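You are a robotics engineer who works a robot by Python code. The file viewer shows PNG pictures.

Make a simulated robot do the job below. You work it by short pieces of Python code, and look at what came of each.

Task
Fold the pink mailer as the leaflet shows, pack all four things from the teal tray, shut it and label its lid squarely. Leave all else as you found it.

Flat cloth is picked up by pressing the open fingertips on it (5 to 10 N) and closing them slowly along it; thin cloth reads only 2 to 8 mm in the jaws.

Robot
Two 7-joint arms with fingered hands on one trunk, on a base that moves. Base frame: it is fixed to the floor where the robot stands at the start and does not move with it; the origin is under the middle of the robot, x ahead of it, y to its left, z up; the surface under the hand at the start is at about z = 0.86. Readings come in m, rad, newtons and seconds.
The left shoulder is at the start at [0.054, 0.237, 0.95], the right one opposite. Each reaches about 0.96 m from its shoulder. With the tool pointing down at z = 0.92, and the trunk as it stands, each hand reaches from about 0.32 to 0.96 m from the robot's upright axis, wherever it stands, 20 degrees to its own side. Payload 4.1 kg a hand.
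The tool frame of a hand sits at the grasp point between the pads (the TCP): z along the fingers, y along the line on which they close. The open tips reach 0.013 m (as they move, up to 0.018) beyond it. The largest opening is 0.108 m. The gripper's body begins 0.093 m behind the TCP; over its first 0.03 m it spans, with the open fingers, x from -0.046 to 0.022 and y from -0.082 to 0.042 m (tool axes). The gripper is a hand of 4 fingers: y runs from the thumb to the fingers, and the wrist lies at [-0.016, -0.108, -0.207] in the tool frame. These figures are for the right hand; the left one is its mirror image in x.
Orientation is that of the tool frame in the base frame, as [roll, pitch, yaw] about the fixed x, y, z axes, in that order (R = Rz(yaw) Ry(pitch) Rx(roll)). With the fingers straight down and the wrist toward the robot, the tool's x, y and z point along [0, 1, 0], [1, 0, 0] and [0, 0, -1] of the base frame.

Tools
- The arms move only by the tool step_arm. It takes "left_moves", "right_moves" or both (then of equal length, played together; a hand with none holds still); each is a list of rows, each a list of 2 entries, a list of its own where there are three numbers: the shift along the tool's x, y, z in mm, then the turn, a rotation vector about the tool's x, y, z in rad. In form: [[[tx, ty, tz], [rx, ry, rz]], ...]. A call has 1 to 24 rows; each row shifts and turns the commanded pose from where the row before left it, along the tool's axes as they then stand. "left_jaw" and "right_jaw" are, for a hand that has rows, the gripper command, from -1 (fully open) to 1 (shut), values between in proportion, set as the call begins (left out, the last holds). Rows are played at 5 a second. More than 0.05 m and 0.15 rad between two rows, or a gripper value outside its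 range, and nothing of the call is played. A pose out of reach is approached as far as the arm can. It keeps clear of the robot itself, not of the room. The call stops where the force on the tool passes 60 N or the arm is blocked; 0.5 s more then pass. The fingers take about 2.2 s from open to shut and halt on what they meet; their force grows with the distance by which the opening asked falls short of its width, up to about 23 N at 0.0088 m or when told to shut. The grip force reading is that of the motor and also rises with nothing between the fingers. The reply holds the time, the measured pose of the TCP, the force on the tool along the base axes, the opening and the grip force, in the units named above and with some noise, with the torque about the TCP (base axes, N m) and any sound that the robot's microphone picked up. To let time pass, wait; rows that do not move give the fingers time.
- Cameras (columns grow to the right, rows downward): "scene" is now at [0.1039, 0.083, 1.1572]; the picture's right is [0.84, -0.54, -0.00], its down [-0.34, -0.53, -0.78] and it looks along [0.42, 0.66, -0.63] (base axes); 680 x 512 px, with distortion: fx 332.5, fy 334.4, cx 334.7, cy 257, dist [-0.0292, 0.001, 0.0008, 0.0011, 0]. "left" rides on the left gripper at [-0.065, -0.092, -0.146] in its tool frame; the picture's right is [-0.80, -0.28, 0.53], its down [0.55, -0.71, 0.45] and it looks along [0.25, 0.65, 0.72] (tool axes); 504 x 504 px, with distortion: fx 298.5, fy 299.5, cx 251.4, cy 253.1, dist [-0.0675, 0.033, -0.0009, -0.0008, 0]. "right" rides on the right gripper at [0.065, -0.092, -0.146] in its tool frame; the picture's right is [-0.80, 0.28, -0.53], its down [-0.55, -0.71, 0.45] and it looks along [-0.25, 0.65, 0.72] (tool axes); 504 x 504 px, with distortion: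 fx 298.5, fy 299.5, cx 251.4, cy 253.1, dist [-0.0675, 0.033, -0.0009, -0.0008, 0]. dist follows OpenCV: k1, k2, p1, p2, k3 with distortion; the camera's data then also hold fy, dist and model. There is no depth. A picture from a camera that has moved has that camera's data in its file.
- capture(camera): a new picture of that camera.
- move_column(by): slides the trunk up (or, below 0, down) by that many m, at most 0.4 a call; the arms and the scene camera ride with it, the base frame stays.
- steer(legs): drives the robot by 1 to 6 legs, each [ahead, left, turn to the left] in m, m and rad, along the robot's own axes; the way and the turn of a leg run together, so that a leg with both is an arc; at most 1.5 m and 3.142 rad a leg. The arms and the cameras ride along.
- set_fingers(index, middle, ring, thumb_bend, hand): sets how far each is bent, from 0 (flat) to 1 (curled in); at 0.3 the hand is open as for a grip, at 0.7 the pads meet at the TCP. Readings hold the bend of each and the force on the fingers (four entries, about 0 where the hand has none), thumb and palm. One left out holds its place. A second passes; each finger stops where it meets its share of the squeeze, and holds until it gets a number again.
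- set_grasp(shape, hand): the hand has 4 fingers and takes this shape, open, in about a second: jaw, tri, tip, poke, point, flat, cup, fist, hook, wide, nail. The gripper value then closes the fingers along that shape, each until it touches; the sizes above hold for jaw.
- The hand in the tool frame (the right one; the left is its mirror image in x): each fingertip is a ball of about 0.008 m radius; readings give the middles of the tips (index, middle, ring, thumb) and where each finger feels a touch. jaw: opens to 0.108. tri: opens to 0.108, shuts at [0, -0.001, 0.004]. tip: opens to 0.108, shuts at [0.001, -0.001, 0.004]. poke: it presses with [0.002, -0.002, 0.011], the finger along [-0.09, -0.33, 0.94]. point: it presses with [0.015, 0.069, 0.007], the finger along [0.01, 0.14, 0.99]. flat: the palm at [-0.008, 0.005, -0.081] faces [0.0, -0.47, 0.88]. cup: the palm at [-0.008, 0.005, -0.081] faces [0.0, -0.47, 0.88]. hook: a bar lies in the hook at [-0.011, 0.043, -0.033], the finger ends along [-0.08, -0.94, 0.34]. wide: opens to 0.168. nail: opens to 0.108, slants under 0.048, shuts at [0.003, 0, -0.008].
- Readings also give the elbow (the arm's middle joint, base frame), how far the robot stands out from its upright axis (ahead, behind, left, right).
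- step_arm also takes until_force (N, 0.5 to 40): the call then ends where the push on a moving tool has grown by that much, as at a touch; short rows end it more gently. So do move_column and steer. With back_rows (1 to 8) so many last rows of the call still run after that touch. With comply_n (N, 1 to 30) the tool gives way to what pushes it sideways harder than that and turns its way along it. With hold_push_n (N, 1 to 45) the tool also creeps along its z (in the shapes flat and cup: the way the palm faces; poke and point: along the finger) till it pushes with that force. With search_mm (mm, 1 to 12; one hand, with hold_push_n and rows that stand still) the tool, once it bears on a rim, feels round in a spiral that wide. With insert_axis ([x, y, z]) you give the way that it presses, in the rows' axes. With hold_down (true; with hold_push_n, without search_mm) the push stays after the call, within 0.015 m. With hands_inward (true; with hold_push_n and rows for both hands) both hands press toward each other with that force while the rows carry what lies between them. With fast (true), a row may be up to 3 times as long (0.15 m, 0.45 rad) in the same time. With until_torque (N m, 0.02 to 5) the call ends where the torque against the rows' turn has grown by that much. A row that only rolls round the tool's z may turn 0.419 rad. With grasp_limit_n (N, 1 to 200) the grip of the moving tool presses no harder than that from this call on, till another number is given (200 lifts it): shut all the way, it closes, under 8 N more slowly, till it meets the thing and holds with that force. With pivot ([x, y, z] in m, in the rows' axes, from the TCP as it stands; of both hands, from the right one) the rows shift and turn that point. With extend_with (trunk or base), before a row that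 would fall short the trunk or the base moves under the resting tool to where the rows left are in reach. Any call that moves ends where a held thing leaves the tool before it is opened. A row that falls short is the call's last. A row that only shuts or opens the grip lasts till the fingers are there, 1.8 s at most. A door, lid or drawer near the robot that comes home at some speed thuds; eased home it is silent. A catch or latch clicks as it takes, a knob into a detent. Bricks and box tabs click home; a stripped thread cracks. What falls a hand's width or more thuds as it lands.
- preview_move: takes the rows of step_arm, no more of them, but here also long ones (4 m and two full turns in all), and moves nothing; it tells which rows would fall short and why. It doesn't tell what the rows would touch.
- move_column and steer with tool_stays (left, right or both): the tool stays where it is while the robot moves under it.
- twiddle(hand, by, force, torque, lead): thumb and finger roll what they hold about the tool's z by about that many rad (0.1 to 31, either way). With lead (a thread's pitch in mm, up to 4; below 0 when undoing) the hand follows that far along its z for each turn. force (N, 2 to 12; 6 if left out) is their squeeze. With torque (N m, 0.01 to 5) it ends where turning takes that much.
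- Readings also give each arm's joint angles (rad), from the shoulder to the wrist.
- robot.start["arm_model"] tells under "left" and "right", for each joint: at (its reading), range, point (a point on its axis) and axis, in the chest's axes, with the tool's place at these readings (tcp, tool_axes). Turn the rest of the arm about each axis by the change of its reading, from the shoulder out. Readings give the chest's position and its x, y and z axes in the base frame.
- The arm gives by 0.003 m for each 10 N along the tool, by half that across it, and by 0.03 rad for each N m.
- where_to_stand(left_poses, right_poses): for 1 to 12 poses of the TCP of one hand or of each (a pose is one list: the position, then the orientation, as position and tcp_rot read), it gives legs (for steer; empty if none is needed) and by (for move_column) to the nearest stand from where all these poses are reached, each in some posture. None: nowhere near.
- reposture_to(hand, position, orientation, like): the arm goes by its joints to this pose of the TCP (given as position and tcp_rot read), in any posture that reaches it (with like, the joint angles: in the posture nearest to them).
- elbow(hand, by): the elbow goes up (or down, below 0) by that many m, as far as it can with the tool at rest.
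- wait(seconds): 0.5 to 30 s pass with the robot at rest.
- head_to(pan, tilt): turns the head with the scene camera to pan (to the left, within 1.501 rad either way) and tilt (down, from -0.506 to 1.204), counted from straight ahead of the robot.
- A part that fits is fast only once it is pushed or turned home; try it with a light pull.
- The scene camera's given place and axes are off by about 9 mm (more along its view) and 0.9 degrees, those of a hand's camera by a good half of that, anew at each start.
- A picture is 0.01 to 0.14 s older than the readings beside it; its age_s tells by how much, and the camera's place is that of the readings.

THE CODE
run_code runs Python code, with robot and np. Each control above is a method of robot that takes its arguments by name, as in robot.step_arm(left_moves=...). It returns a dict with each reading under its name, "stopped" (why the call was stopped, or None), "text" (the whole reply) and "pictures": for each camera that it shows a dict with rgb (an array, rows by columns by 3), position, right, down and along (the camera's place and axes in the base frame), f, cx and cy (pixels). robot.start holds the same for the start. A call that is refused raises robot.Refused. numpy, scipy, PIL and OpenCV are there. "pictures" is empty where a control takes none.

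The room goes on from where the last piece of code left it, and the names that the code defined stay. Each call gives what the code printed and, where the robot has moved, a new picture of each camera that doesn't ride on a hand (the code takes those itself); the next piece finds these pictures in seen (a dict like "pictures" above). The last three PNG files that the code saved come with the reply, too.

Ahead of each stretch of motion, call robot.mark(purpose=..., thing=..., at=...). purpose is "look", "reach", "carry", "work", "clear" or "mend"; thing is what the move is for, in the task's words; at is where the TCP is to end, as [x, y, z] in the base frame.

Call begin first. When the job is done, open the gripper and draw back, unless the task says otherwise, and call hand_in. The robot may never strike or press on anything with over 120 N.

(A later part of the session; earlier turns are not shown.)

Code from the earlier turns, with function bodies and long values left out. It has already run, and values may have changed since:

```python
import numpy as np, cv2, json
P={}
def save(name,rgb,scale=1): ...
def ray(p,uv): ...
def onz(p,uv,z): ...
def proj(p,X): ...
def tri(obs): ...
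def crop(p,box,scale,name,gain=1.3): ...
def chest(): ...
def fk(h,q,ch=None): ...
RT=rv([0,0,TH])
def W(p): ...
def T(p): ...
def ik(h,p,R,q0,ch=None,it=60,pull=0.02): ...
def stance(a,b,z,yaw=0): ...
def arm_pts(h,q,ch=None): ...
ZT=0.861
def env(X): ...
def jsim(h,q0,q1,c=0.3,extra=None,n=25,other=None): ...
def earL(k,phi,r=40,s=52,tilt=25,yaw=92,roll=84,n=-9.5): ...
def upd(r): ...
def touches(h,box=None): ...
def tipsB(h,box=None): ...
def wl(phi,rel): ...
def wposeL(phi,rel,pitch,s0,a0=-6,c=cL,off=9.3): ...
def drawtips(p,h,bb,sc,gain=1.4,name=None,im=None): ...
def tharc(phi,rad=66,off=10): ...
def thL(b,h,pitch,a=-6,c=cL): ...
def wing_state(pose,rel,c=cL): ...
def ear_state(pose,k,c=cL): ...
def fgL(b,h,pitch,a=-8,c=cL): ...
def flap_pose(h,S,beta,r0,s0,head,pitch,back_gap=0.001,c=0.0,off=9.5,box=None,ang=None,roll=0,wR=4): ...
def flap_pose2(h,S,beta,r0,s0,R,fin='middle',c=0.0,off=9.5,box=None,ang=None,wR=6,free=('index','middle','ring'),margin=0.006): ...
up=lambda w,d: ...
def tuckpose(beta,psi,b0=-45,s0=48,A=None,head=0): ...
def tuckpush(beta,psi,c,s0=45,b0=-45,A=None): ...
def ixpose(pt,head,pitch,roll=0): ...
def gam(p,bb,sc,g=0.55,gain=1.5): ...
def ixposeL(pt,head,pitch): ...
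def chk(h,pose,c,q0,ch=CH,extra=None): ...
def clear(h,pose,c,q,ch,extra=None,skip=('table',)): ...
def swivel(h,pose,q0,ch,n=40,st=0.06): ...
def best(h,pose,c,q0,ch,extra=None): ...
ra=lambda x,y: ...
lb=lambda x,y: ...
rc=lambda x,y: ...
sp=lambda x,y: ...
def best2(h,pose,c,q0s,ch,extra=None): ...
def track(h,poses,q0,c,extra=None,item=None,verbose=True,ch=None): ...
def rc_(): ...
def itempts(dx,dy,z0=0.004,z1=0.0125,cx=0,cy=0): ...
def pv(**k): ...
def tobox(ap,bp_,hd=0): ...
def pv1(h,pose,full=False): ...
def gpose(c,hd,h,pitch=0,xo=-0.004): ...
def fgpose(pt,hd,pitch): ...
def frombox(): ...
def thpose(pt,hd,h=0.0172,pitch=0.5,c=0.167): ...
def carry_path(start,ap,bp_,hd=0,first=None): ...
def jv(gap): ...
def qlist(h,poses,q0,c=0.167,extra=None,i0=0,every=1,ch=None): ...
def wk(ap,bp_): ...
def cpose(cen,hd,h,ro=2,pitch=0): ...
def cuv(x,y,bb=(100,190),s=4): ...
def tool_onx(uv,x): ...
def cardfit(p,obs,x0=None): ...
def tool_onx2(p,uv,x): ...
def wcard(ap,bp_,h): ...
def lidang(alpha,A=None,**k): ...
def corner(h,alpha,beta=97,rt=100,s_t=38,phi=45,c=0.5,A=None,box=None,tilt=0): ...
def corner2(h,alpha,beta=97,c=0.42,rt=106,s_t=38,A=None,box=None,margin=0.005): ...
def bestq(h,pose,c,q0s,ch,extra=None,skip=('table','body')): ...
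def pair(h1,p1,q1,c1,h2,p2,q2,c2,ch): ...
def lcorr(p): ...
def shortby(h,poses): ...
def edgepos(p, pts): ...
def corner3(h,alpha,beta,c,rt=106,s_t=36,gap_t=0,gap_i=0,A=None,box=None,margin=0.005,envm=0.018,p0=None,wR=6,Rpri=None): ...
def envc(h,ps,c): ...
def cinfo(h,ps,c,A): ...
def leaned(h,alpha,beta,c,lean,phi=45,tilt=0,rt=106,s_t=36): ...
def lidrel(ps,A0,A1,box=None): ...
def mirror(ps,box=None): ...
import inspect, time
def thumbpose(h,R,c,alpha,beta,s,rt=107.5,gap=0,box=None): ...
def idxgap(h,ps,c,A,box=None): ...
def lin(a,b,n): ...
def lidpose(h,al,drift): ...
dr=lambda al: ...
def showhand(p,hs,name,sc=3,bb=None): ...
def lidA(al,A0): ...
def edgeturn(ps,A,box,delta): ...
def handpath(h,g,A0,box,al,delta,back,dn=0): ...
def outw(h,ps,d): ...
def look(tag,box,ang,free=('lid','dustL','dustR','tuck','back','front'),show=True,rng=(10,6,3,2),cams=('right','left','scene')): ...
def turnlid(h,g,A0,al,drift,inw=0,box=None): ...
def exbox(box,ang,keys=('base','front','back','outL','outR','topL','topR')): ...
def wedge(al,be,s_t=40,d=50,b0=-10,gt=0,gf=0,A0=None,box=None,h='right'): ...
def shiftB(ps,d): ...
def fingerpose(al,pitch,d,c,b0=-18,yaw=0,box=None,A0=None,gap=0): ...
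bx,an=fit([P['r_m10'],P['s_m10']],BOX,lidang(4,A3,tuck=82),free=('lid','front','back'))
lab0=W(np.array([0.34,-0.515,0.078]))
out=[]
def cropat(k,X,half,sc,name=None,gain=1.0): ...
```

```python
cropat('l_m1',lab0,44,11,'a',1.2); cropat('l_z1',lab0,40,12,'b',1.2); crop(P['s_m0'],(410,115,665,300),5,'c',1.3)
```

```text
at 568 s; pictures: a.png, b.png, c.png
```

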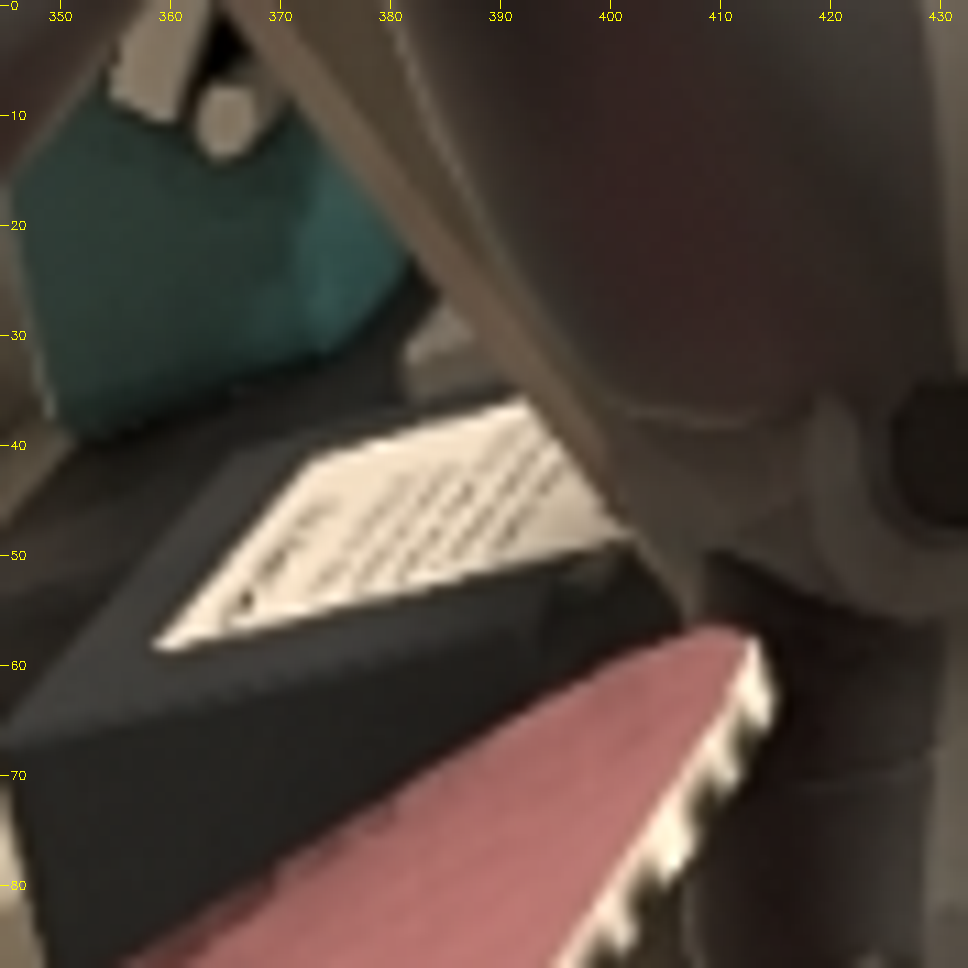

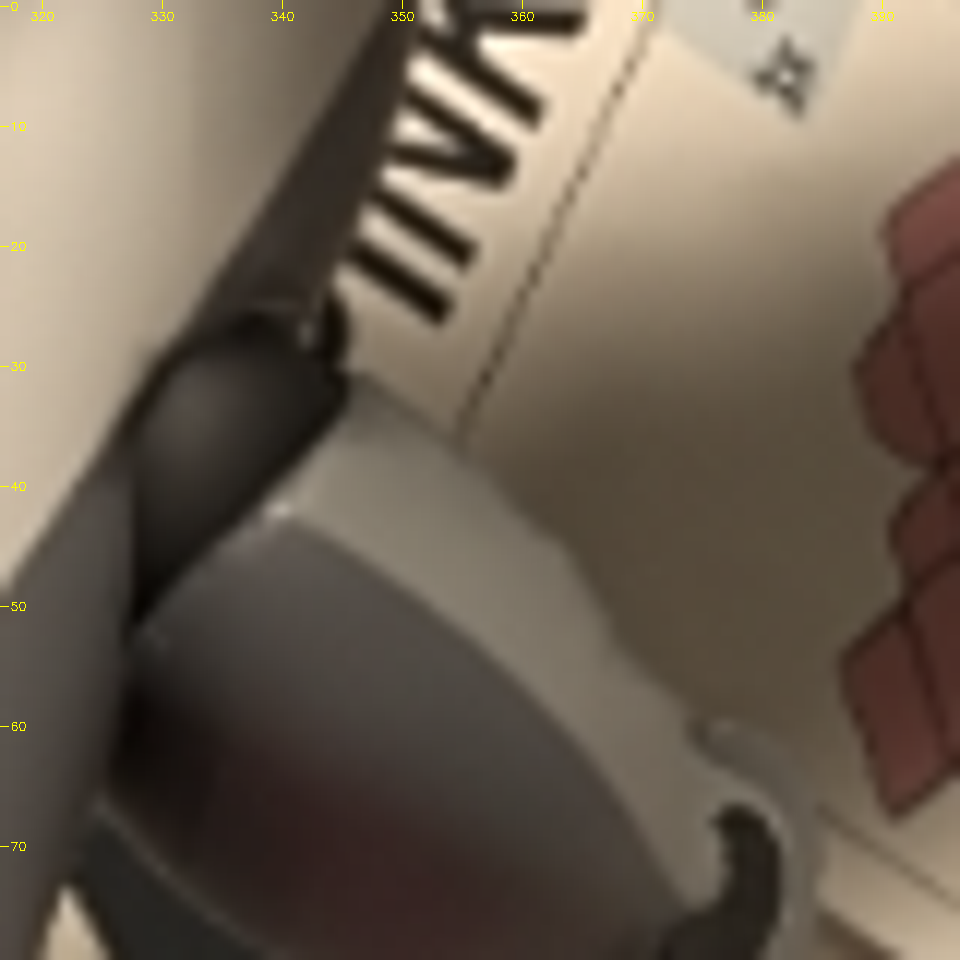

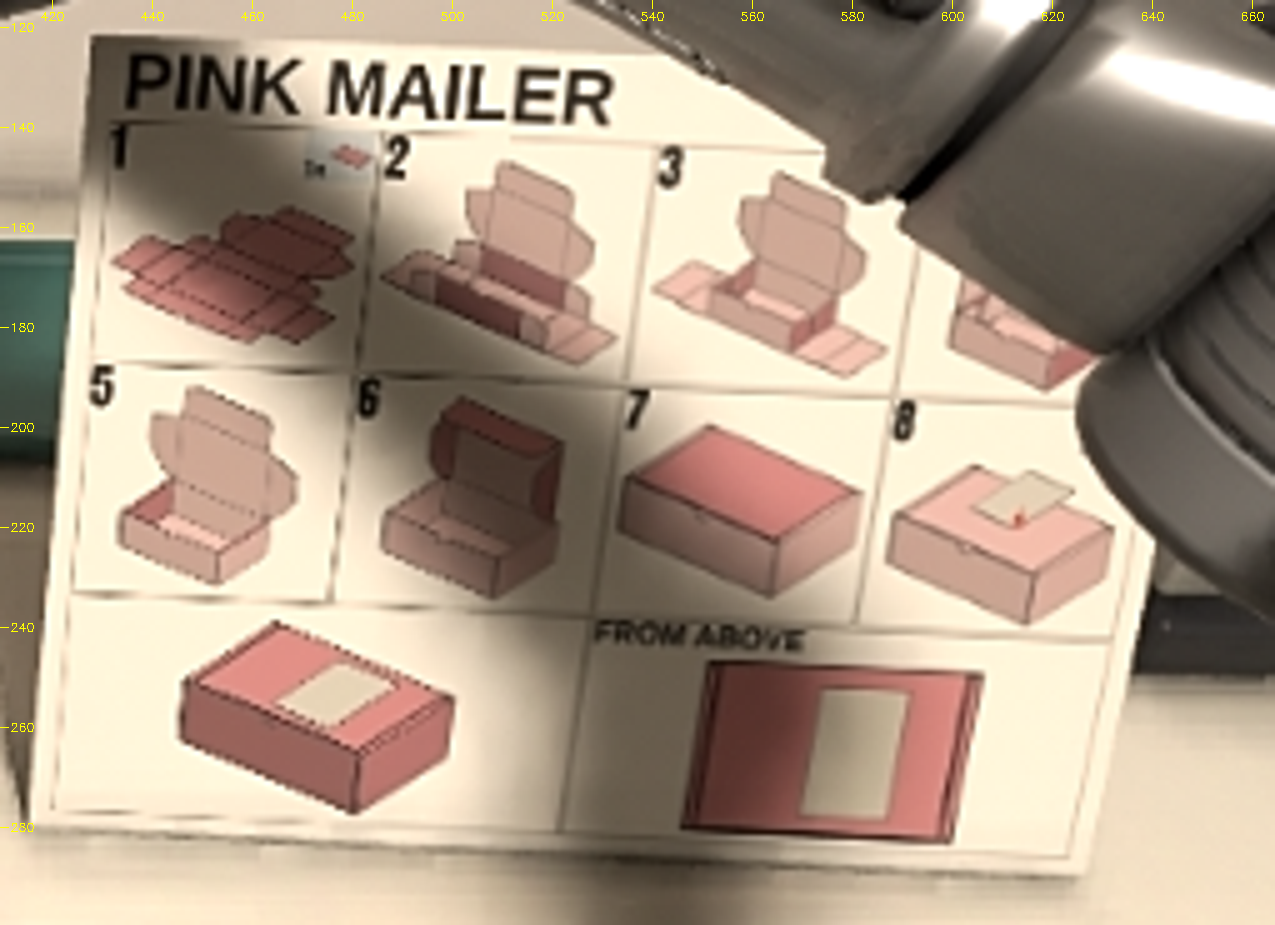

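```python
def t3(obs):
    X,e=tri([(P[k],uv) for k,uv in obs]); print(np.round(T(X)*1000,1),[x.tolist() for x in e]); return T(X)
print('label BL'); lBL=t3([('r_p0',(273.2,420.7)),('r_b4',(383.3,160))]); t3([('r_p0',(273.2,420.7)),('r_b4',(383.3,160)),('s_p0',(579.7,307)),('s_k0',(530.7,277.5)),('l_m1',(358,58.3))])
print('label BR'); lBR=t3([('r_p0',(307,437.5)),('r_b4',(378.3,123))]); t3([('r_p0',(307,437.5)),('r_b4',(378.3,123)),('s_p0',(611.5,311.5)),('s_k0',(558.8,278)),('l_m1',(373,41.5))])
print('disp BL'); t3([('r_p0',(267,400.3)),('r_b4',(361.5,154.5))]); print('disp BR'); t3([('r_p0',(317.5,426)),('r_b4',(359.5,100.5))])
hL=lBL[2]
for nm_,uv,z in (('disp FL',(251.5,476),hL),('disp FR',(308,497.5),hL),('lab left',(254,503),hL),('lab right',(297.5,503),hL),('bottom BL',(244.5,402.5),0),('bottom FL',(225.5,468),0),('lip',(251.5,483),hL),('press base corner',(323,380),0.03)):
    print(nm_,np.round(T(onz(P['r_p0'],np.array([uv]),ZT+z)[0])*1000,1))
print([k for k in P if k.startswith('r_') and k[2] in 'kntpb'])
```

```text
label BL
[ 397.6 -493.1   74.5] [[0.3, -0.2], [0.0, 0.7]]
[ 398.6 -490.2   75.2] [[-0.6, -1.6], [0.0, 1.1], [0.3, 0.2], [0.4, -0.2], [0.4, -0.4]]
label BR
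[ 398.3 -570.1   74.5] [[0.4, -0.4], [0.1, 1.0]]
[ 399.  -567.3   74.3] [[-0.8, -1.4], [-0.4, 1.8], [0.4, 0.2], [0.4, -0.1], [0.1, -0.8]]
disp BL
[ 423.  -472.8   72.4] [[0.3, -0.2], [0.1, 0.7]]
disp BR
[ 424.5 -591.2   72.9] [[0.3, -0.3], [0.1, 0.7]]
disp FL [ 313.6 -477.3   74.5]
disp FR [ 316.9 -590.8   74.5]
lab left [ 284.9 -492.4   74.5]
lab right [ 304.9 -571.3   74.5]
bottom BL [ 423.2 -472.5    0. ]
bottom FL [ 316.  -473.5    0. ]
lip [ 305.6 -480.2   74.5]
press base corner [ 530.9 -626.7   30. ]
['r_p0', 'r_p1', 'r_p2', 'r_p3', 'r_p4', 'r_p5', 'r_p6', 'r_p7', 'r_p8', 'r_t0', 'r_t1', 'r_t2', 'r_t3', 'r_t4', 'r_t5', 'r_k0', 'r_k1', 'r_k2', 'r_k3', 'r_k4', 'r_b0', 'r_b1', 'r_b2', 'r_b3', 'r_b4', 'r_b5', 'r_b6', 'r_b7', 'r_b8', 'r_b9', 'r_b10', 'r_b11', 'r_b12', 'r_b13', 'r_b14', 'r_b15', 'r_b16', 'r_b17', 'r_b18', 'r_b19', 'r_n0', 'r_n1', 'r_n11', 'r_n12']
at 568 s; pictures: none, as the robot has not moved
```

```python
lf=W(np.array([0.29,-0.53,0.075])); out=[]
for k,p in P.items():
    try:
        pos=T(np.array(p['position'])); d=(lf-np.array(p['position'])); z=d@np.array(p['along']); u=proj(p,lf[None])[0]; H_,W_=p['rgb'].shape[:2]
        if z>0.03 and -5<u[0]<W_+5 and -5<u[1]<H_+5 and np.linalg.norm(d)/z<2.0:
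            S_=pos+(T(lf)-pos)*np.linspace(0,1,400)[:,None]; bl=env(S_)['leaflet'].min()<0.002
            if not bl: out.append((round(float(np.linalg.norm(d)),2),k,np.round(u).astype(int).tolist(),np.round(pos,2).tolist()))
    except Exception as e: pass
print(sorted(out))
ims=[cropat(k,lf,60,4) for k in ('r0','r1','r_b0','r2')]
save('a',np.vstack([np.hstack(ims[:2]),np.hstack(ims[2:])]))
save('b',np.clip(P['r_p0']['rgb']*1.3,0,255).astype(np.uint8),2)
```

```text
[(0.38, 'r_b4', [449, 207], [0.52, -0.24, 0.15]), (0.39, 'r_b1', [443, 243], [0.53, -0.24, 0.19]), (0.39, 'r_b14', [459, 212], [0.52, -0.23, 0.16]), (0.39, 'r_b15', [473, 202], [0.51, -0.22, 0.15]), (0.39, 'r_b16', [453, 212], [0.51, -0.22, 0.17]), (0.39, 'r_b3', [458, 217], [0.54, -0.24, 0.15]), (0.39, 'r_b5', [443, 224], [0.53, -0.24, 0.17]), (0.39, 'r_b6', [457, 217], [0.53, -0.24, 0.16]), (0.39, 'r_b7', [456, 218], [0.53, -0.24, 0.16]), (0.39, 'r_b8', [440, 226], [0.53, -0.24, 0.18]), (0.39, 'r_b9', [440, 226], [0.53, -0.24, 0.18]), (0.4, 'r_b10', [457, 222], [0.53, -0.22, 0.16]), (0.4, 'r_b11', [455, 222], [0.53, -0.22, 0.16]), (0.4, 'r_b12', [449, 224], [0.53, -0.22, 0.16]), (0.4, 'r_b13', [439, 214], [0.52, -0.22, 0.18]), (0.4, 'r_b2', [453, 221], [0.54, -0.23, 0.16]), (0.42, 'r_b17', [382, 247], [0.45, -0.2, 0.26]), (0.52, 'r0', [378, 353], [0.2, -0.1, 0.36]), (0.53, 'r_b0', [394, 348], [0.39, -0.09, 0.36]), (0.57, 'r_p0', [275, 507], [0.27, -0.18, 0.52]), (0.58, 'r1', [335, 362], [0.2, -0.1, 0.45]), (0.86, 'l_c2z', [127, 144], [-0.01, 0.28, 0.16]), (0.92, 'l12', [317, -3], [-0.06, 0.32, 0.18]), (0.98, 'l_p4', [294, 93], [-0.09, 0.36, 0.2]), (0.98, 's_b1', [570, 326], [-0.11, 0.02, 0.78]), (0.99, 'r2', [368, 425], [0.01, 0.2, 0.68]), (1.02, 'l_c2l', [320, 206], [-0.1, 0.41, 0.17]), (1.03, 'l_e3', [254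, 350], [-0.06, 0.44, 0.03]), (1.12, 'l_m5b', [279, 353], [-0.15, 0.5, 0.06])]
at 568 s; pictures: a.png, b.png
```

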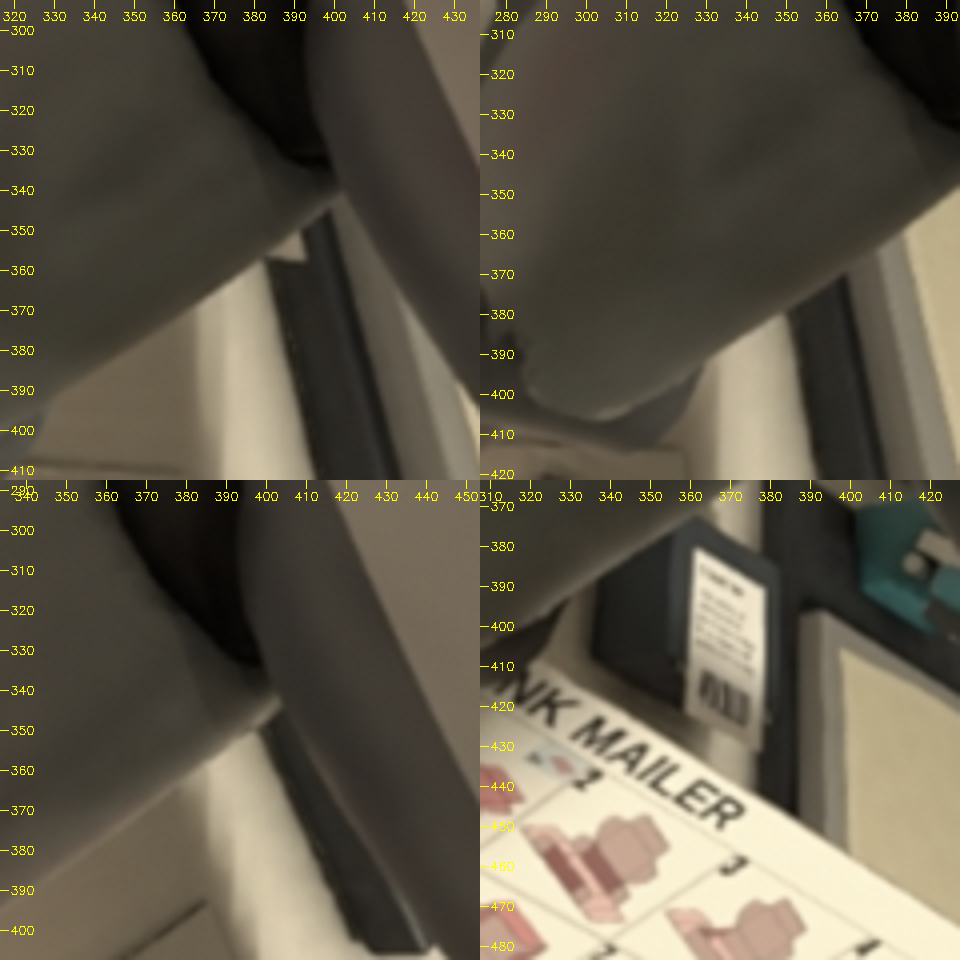

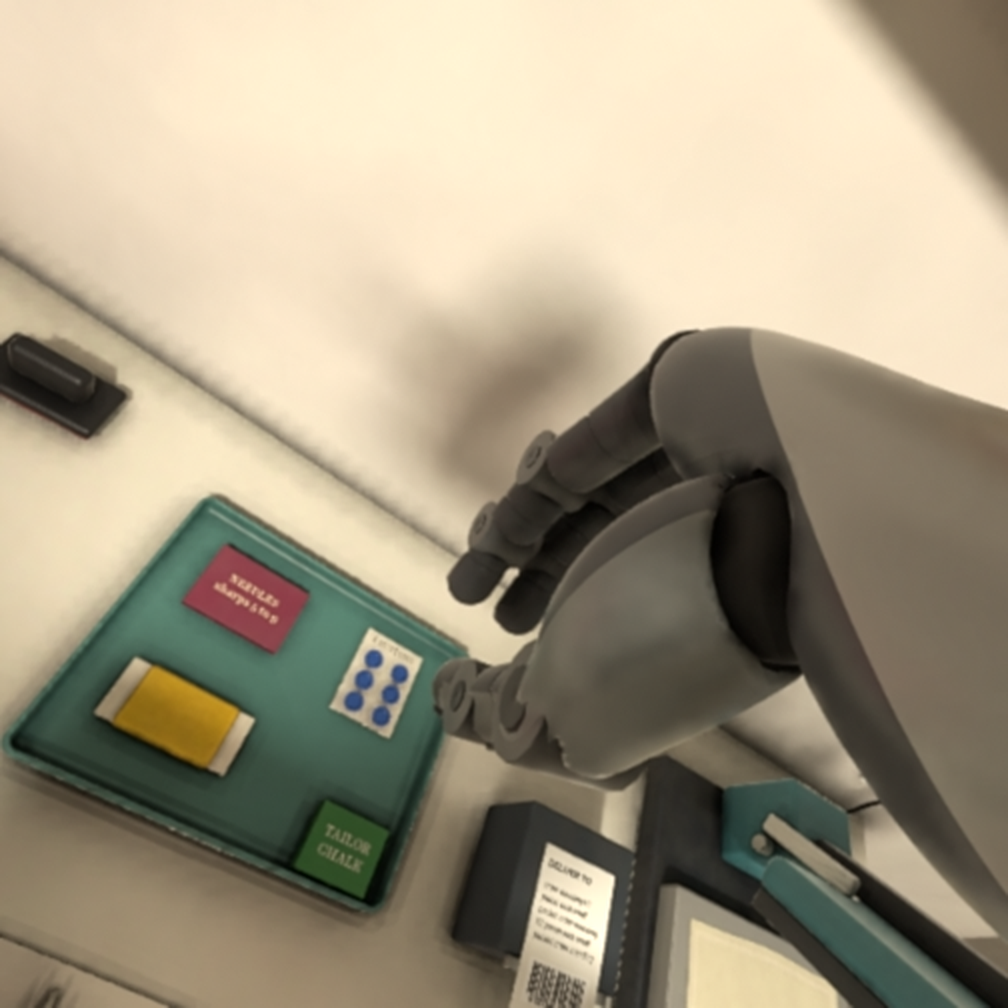

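```python
cropat('r2',W(np.array([0.33,-0.53,0.075])),40,12,'a',1.2)
cropat('r0',lf,110,4,'b',1.5)
cropat('r2',W(np.array([0.3,-0.6,0.1])),125,4,'c',1.2)
```

```text
at 568 s; pictures: a.png, b.png, c.png
```

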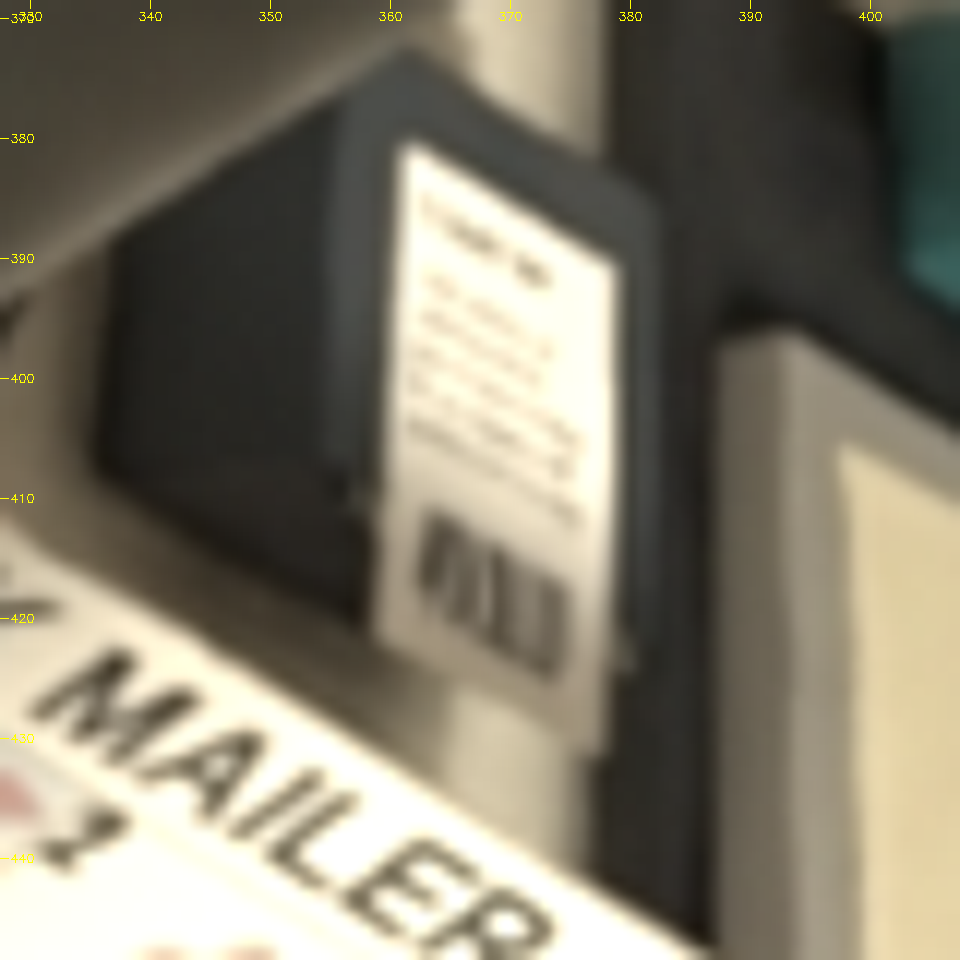

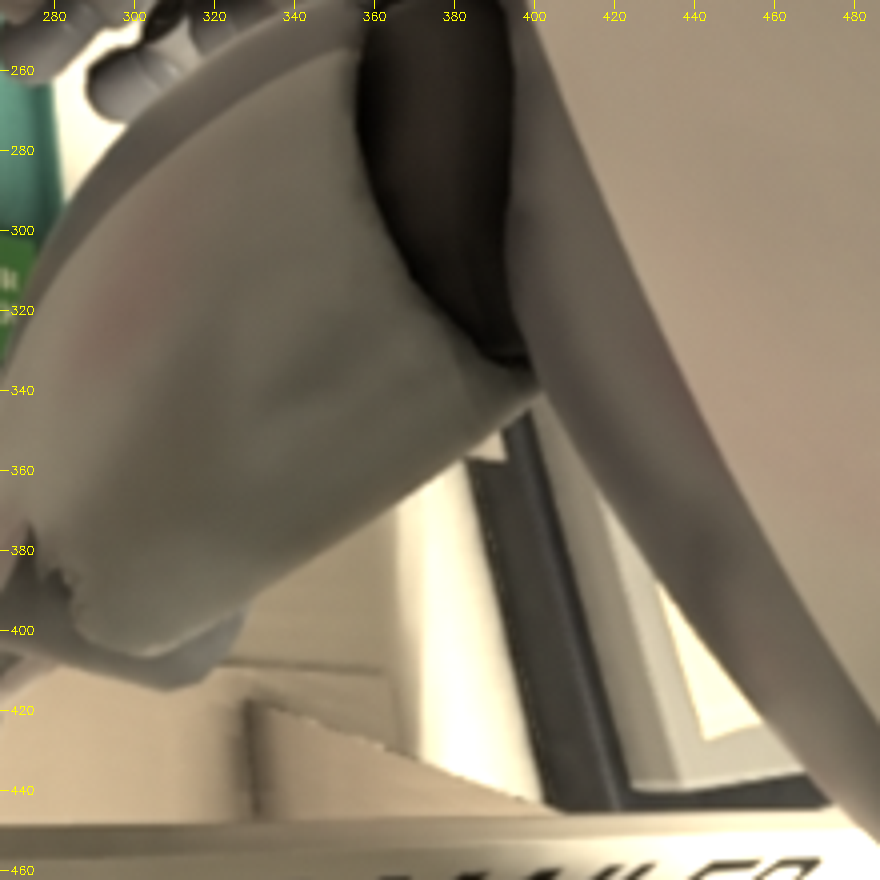

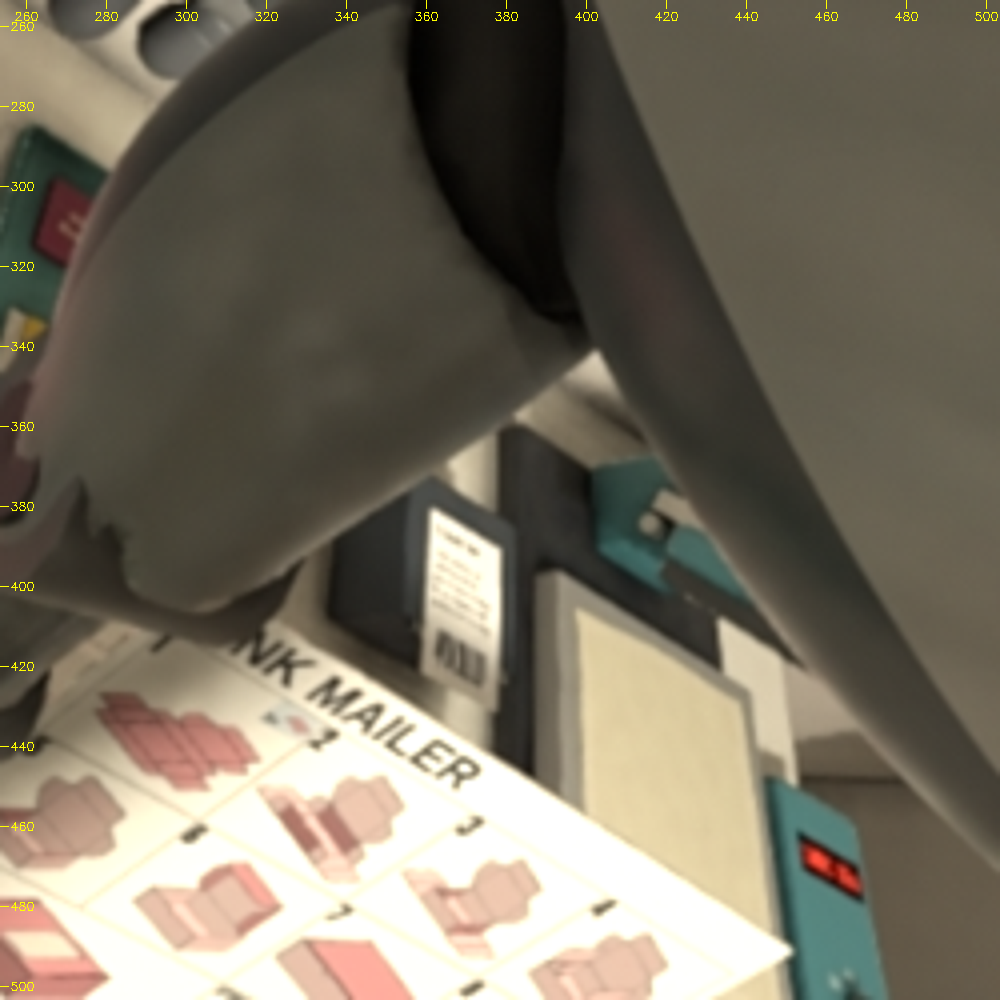

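```python
print('FR'); t3([('r0',(393.3,358)),('r2',(377.7,431.8))])
print('BL chk',np.round(proj(P['r2'],W(lBL)[None]),1),'seen (361,380.3)  BR',np.round(proj(P['r2'],W(lBR)[None]),1),'(379,390.5)')
for k,uv,bb in (('r2',(358.7,422),-0.4925),('r2',(377.7,431.8),-0.5695),('r0',(393.3,358),-0.5695),('r_p0',(254,503),-0.4925),('r_p0',(259.5,479),-0.4925),('r_p0',(266,450),-0.4925)):
    p=P[k]; o=T(np.array(p['position'])); d=ray(p,np.array([uv]))[0]@RT; t=(bb-o[1])/d[1]; print(k,uv,np.round((o+t*d)*1000,1))
print('press platen corner'); t3([('r2',(393.5,396)),('r_p0',(338.5,441.5))]); t3([('r2',(397.5,405.5)),('r_p0',(346.5,459)),('r_b4',(366,96))])
print('press base corner'); t3([('r2',(383,359.5)),('r_p0',(332,377.5))])
cropat('s_b1',lf,40,12,'a',1.3); cropat('l_c2z',lf,40,12,'b',1.2); save('c',np.clip(P['s2']['rgb']*1.2,0,255).astype(np.uint8),2)
```

```text
FR
[ 285.4 -570.4   74.6] [[0.0, -0.0], [-0.0, 0.0]]
BL chk [[361.4 381.2]] seen (361,380.3)  BR [[378.4 391.7]] (379,390.5)
r2 (358.7, 422) [ 283.3 -492.5   74.2]
r2 (377.7, 431.8) [ 285.1 -569.5   75.3]
r0 (393.3, 358) [ 285.2 -569.5   75.1]
r_p0 (254, 503) [ 284.9 -492.5   74.4]
r_p0 (259.5, 479) [ 314.1 -492.5   74.3]
r_p0 (266, 450) [ 353.1 -492.5   73.6]
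press platen corner
[ 418.4 -651.5   67.9] [[0.1, 0.1], [-0.1, -0.2]]
[ 399.4 -680.6   62.4] [[0.5, 0.5], [-0.7, -1.1], [0.0, 0.2]]
press base corner
[ 551.  -653.9   26.2] [[0.3, 0.5], [-0.4, -0.8]]
at 568 s; pictures: a.png, b.png, c.png
```

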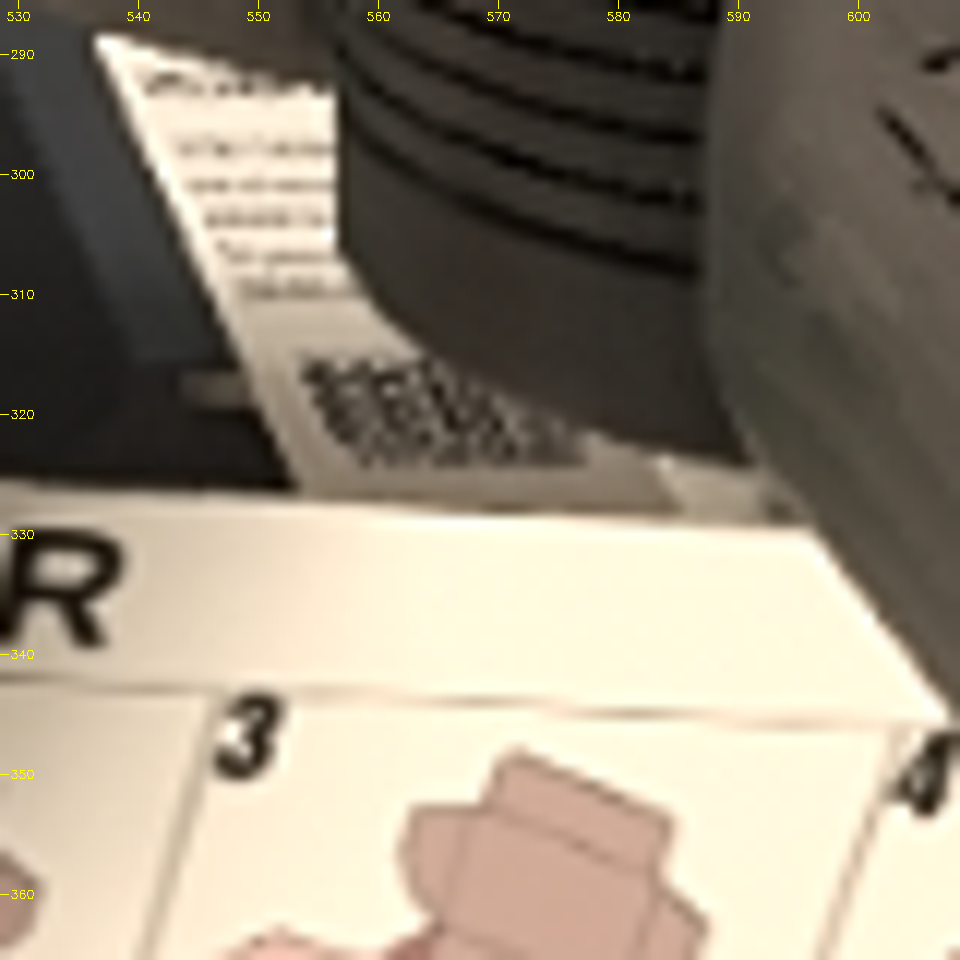

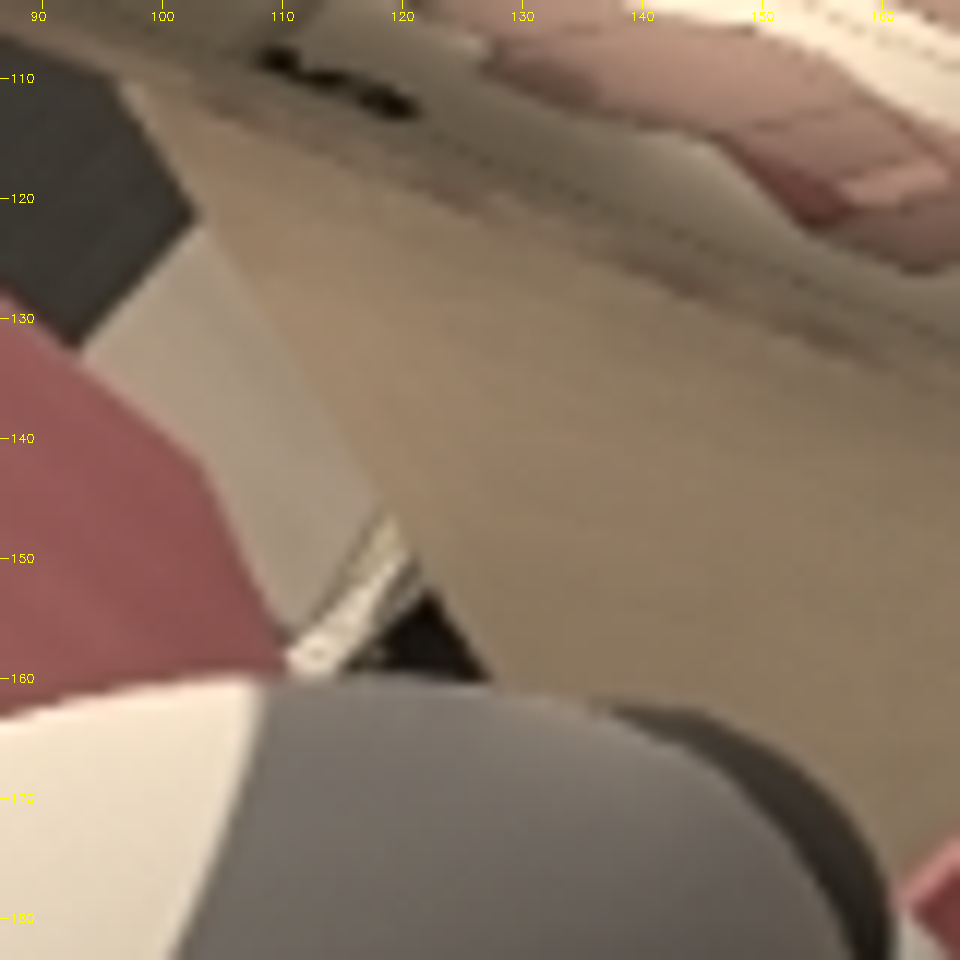

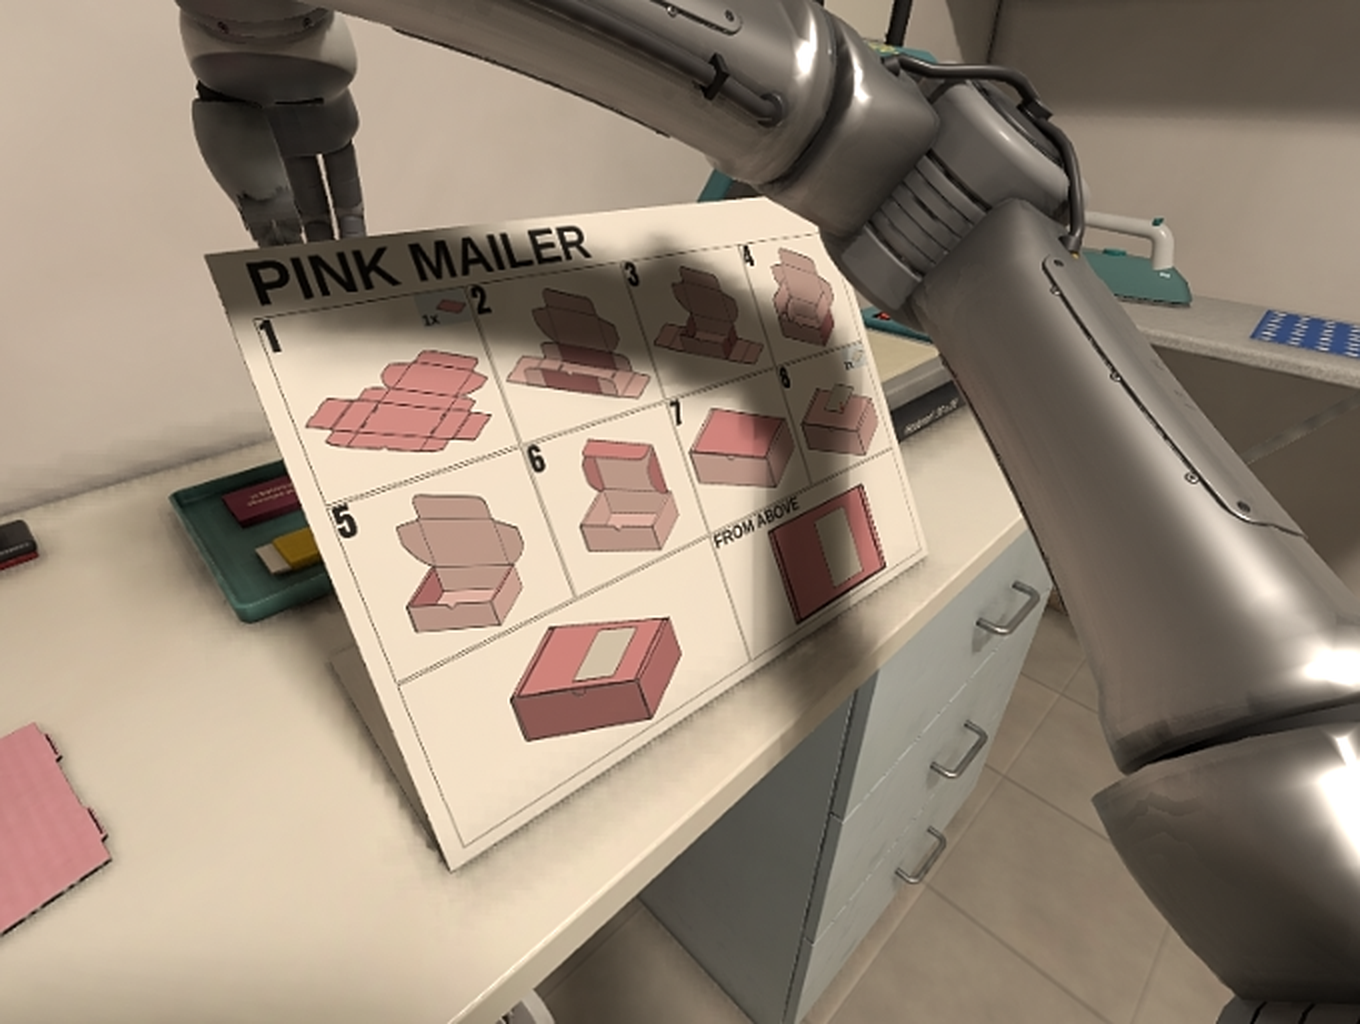

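```python
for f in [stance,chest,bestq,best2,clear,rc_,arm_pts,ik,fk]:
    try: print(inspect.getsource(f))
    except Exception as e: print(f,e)
import collections
print(collections.Counter((p['ST'].get('left_shape'),p['ST'].get('right_shape')) for p in P.values() if 'ST' in p))
for k in ('r_b0','r_b4','r_b17'): print(k,P[k]['ST']['right_shape'],P[k]['ST']['right_fingertips'],P[k]['ST']['right_bend'],P[k]['ST']['right_finger_gap'])
```

```text
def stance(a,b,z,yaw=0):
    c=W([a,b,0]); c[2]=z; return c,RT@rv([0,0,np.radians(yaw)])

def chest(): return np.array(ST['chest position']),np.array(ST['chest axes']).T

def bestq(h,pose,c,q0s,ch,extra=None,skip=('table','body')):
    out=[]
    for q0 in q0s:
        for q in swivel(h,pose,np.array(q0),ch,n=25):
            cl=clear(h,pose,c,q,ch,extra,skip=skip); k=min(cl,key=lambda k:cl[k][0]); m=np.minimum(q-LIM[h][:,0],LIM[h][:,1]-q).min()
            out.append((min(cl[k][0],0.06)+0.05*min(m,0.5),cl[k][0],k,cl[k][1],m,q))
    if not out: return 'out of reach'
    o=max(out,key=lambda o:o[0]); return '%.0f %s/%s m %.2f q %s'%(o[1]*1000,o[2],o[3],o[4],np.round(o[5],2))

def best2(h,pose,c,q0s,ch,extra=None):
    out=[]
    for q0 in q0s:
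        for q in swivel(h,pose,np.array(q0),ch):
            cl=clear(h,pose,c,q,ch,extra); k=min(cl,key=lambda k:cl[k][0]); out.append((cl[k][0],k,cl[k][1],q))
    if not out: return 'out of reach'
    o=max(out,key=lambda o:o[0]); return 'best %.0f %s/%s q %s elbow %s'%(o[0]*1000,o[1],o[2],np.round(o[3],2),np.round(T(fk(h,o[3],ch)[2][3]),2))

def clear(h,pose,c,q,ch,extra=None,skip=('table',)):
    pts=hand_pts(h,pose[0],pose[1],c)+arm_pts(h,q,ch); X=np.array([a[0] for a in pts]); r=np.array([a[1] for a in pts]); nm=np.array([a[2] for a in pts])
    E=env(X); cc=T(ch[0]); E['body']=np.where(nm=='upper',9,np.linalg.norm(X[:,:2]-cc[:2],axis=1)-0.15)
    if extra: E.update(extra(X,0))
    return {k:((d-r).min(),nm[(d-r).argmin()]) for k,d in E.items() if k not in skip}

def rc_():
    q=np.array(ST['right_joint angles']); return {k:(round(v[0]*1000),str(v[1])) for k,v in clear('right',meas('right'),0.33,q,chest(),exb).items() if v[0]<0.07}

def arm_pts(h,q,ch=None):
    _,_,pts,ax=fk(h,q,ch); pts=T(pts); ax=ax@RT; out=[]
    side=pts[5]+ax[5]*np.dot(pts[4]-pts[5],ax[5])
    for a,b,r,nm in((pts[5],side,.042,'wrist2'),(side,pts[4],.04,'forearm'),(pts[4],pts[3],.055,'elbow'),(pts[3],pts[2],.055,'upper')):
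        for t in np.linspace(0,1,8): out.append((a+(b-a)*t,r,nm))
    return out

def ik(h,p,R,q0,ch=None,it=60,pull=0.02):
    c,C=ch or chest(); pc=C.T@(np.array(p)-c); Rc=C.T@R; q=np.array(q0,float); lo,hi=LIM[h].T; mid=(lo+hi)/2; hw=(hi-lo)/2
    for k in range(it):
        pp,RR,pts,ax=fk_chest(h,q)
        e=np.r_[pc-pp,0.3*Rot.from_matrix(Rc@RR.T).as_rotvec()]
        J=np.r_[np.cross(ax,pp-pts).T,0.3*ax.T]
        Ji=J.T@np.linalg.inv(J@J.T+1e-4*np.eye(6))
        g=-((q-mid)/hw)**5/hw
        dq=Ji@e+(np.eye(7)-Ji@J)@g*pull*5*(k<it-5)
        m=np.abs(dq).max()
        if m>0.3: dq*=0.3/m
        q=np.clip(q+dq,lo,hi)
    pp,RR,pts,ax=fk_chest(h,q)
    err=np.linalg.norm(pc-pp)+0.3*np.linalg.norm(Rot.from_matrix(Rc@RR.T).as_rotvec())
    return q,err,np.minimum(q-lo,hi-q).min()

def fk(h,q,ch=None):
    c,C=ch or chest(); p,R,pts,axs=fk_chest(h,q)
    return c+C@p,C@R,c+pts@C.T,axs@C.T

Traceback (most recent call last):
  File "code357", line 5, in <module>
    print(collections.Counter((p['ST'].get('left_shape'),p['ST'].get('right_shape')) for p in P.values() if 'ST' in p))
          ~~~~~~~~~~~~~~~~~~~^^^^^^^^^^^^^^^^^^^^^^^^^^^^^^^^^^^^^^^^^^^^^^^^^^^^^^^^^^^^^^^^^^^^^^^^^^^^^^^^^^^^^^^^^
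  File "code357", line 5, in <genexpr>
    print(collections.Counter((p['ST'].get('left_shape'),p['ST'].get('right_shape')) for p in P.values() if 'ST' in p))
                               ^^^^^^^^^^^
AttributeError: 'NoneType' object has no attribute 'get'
at 568 s; pictures: none, as the robot has not moved
```

```python
seen_=set()
for k,p in P.items():
    s=p.get('ST') if isinstance(p,dict) else None
    if not s: continue
    for h in('left','right'):
        key=(h,s.get(h+'_shape'),round(s.get(h+'_finger_gap',0)*50))
        if key not in seen_ and key[1]!='jaw': seen_.add(key); print(k,key,s[h+'_finger_gap'],s[h+'_bend'],(np.array(s[h+'_fingertips'])*1000).round(1).tolist())
for k,p in P.items():
    s=p.get('ST') if isinstance(p,dict) else None
    if not s: continue
    for h in('left','right'):
        key=(h,s.get(h+'_shape'),round(s.get(h+'_finger_gap',0)*60))
        if key not in seen_ and key[1]=='jaw': seen_.add(key); print(k,key,s[h+'_finger_gap'],s[h+'_bend'],(np.array(s[h+'_fingertips'])*1000).round(1).tolist())
```

```text
s9 ('left', 'flat', 5) 0.1038 [0.0, 0.0, 0.0, 0.3] [[-13.1, 102.6, -26.2], [10.4, 114.7, -22.2], [35.2, 105.9, -25.3], [-14.3, 54.8, -30.1]]
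s9 ('right', 'flat', 5) 0.1041 [0.02, 0.01, 0.03, 0.32] [[11.6, 101.5, -25.3], [-11.8, 114.1, -21.1], [-35.1, 102.7, -24.4], [12.0, 46.4, -23.1]]
l_w3 ('left', 'fingers', 4) 0.0818 [0.3, 0.31, 0.3, 0.46] [[-9.5, 59.5, 3.3], [10.0, 61.1, 2.7], [28.2, 61.8, 1.6], [3.2, -36.8, 2.4]]
r_b0 ('right', 'nail', 5) 0.1044 [0.3, 0.92, 0.93, 0.32] [[0.6, 60.7, 2.7], [-10.4, -4.9, -49.1], [-27.9, -6.8, -55.1], [-6.6, -61.4, 2.0]]
r_b1 ('right', 'nail', 4) 0.0708 [0.51, 1.0, 1.0, 0.48] [[0.9, 32.4, 4.4], [-10.0, -2.5, -63.8], [-27.6, -5.1, -70.9], [-2.5, -30.7, 0.8]]
r_b3 ('right', 'nail', 0) 0.0 [0.74, 0.95, 0.97, 0.29] [[3.1, 3.7, -7.2], [-8.8, -3.1, -54.7], [-27.6, -7.5, -63.2], [2.2, -8.8, -8.4]]
r_b5 ('right', 'tri', 4) 0.0754 [0.41, 0.43, 0.95, 0.42] [[9.1, 45.9, 3.2], [-9.9, 43.5, 4.2], [-27.3, -7.3, -60.0], [-4.6, -45.4, 3.0]]
r_b6 ('right', 'tri', 3) 0.0522 [0.52, 0.51, 0.95, 0.5] [[8.9, 31.9, 4.1], [-9.8, 32.5, 3.6], [-27.3, -7.3, -60.0], [-3.0, -35.6, 2.7]]
r_b7 ('right', 'tri', 2) 0.0437 [0.56, 0.54, 1.0, 0.53] [[9.6, 26.3, 4.4], [-8.7, 29.2, 4.0], [-27.7, -5.5, -67.1], [-3.6, -31.0, 3.0]]
r_b13 ('right', 'nail', 2) 0.0487 [0.58, 0.93, 0.95, 0.29] [[1.1, 31.3, -6.4], [-8.9, -3.8, -51.3], [-27.3, -7.7, -60.2], [-1.7, -32.5, -8.1]]
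r_b14 ('right', 'nail', 3) 0.0537 [0.54, 0.93, 0.95, 0.31] [[-0.1, 35.1, -4.6], [-8.9, -3.8, -51.3], [-27.3, -7.7, -60.2], [-1.7, -35.4, -5.5]]
l_n1 ('left', 'tri', 5) 0.1053 [0.32, 0.3, 0.95, 0.31] [[-8.9, 57.3, 4.7], [9.2, 61.4, 3.4], [26.7, -7.7, -59.4], [7.1, -61.4, 1.8]]
l_n4 ('left', 'tri', 4) 0.0782 [0.41, 0.41, 0.98, 0.41] [[-8.8, 47.6, 3.8], [8.6, 47.4, 4.3], [26.7, -7.3, -65.0], [5.1, -48.6, 2.1]]
l_n7 ('left', 'nail', 3) 0.056 [0.53, 0.93, 0.95, 0.36] [[0.1, 36.3, -4.1], [8.6, -4.0, -51.0], [26.9, -8.5, -59.6], [2.5, -36.6, -5.1]]
l1 ('left', 'jaw', 6) 0.1081 [0.3, 0.3, 0.3, 0.3] [[-8.1, 60.6, 3.9], [9.5, 61.4, 3.9], [28.4, 62.1, 0.0], [7.2, -61.0, 1.6]]
l1 ('right', 'jaw', 6) 0.1079 [0.3, 0.3, 0.3, 0.3] [[9.2, 61.0, 3.5], [-9.9, 61.8, 3.8], [-27.8, 62.1, -0.2], [-7.2, -60.5, 1.6]]
l5 ('left', 'jaw', 3) 0.0488 [0.52, 0.52, 0.52, 0.52] [[-8.6, 32.3, 4.5], [9.3, 33.0, 4.6], [27.1, 32.3, 0.2], [1.8, -31.9, 3.6]]
s14 ('left', 'jaw', 0) 0.0 [0.71, 0.71, 0.71, 0.69] [[-4.3, 4.8, 4.1], [9.9, 5.5, 2.5], [27.3, 5.6, -0.4], [-0.7, -7.7, 2.4]]
s18 ('left', 'jaw', 4) 0.0703 [0.44, 0.44, 0.44, 0.44] [[-8.6, 43.0, 4.2], [9.3, 42.7, 4.9], [26.8, 42.8, 1.2], [4.9, -43.1, 3.2]]
s19 ('left', 'jaw', 5) 0.0858 [0.39, 0.38, 0.38, 0.38] [[-9.3, 50.5, 2.8], [9.8, 51.2, 3.7], [27.0, 51.6, 1.4], [5.9, -51.4, 2.7]]
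s20 ('right', 'jaw', 3) 0.0451 [0.54, 0.54, 0.54, 0.52] [[7.8, 29.7, 3.6], [-9.9, 30.1, 4.5], [-26.9, 30.2, 0.3], [-1.5, -30.4, 3.0]]
s21 ('right', 'jaw', 0) 0.0004 [0.69, 0.72, 0.72, 0.67] [[9.4, 6.4, 5.4], [-9.3, 1.1, 2.1], [-25.9, 0.9, -0.3], [1.6, -9.0, 1.0]]
s25 ('right', 'jaw', 1) 0.0248 [0.61, 0.61, 0.61, 0.61] [[9.1, 19.4, 4.3], [-10.2, 18.8, 4.6], [-28.2, 19.8, -0.7], [-1.1, -19.9, 3.0]]
r_e2 ('right', 'jaw', 4) 0.071 [0.44, 0.44, 0.44, 0.43] [[9.3, 43.2, 5.0], [-9.7, 42.9, 4.5], [-26.7, 43.6, 0.3], [-4.9, -43.6, 2.3]]
l_w3 ('right', 'jaw', 5) 0.0752 [0.42, 0.42, 0.35, 0.43] [[8.4, 44.5, 5.2], [-9.5, 46.1, 3.9], [-26.8, 55.6, 0.4], [-5.3, -42.2, 3.1]]
l_w9 ('right', 'jaw', 2) 0.039 [0.55, 0.54, 0.5, 0.6] [[9.3, 28.5, 4.0], [-10.3, 30.1, 5.1], [-26.8, 34.9, 0.3], [-1.4, -19.4, 1.7]]
r_c2d ('left', 'jaw', 2) 0.0414 [0.54, 0.53, 0.56, 0.57] [[-9.0, 29.2, 4.1], [10.2, 31.1, 3.4], [26.9, 27.0, 0.4], [1.7, -24.2, 2.5]]
r_c2e ('left', 'jaw', 1) 0.0204 [0.64, 0.64, 0.64, 0.64] [[-8.1, 17.8, 4.1], [10.4, 18.2, 3.0], [26.8, 16.7, -0.7], [0.4, -13.6, 2.0]]
at 568 s; pictures: none, as the robot has not moved
```

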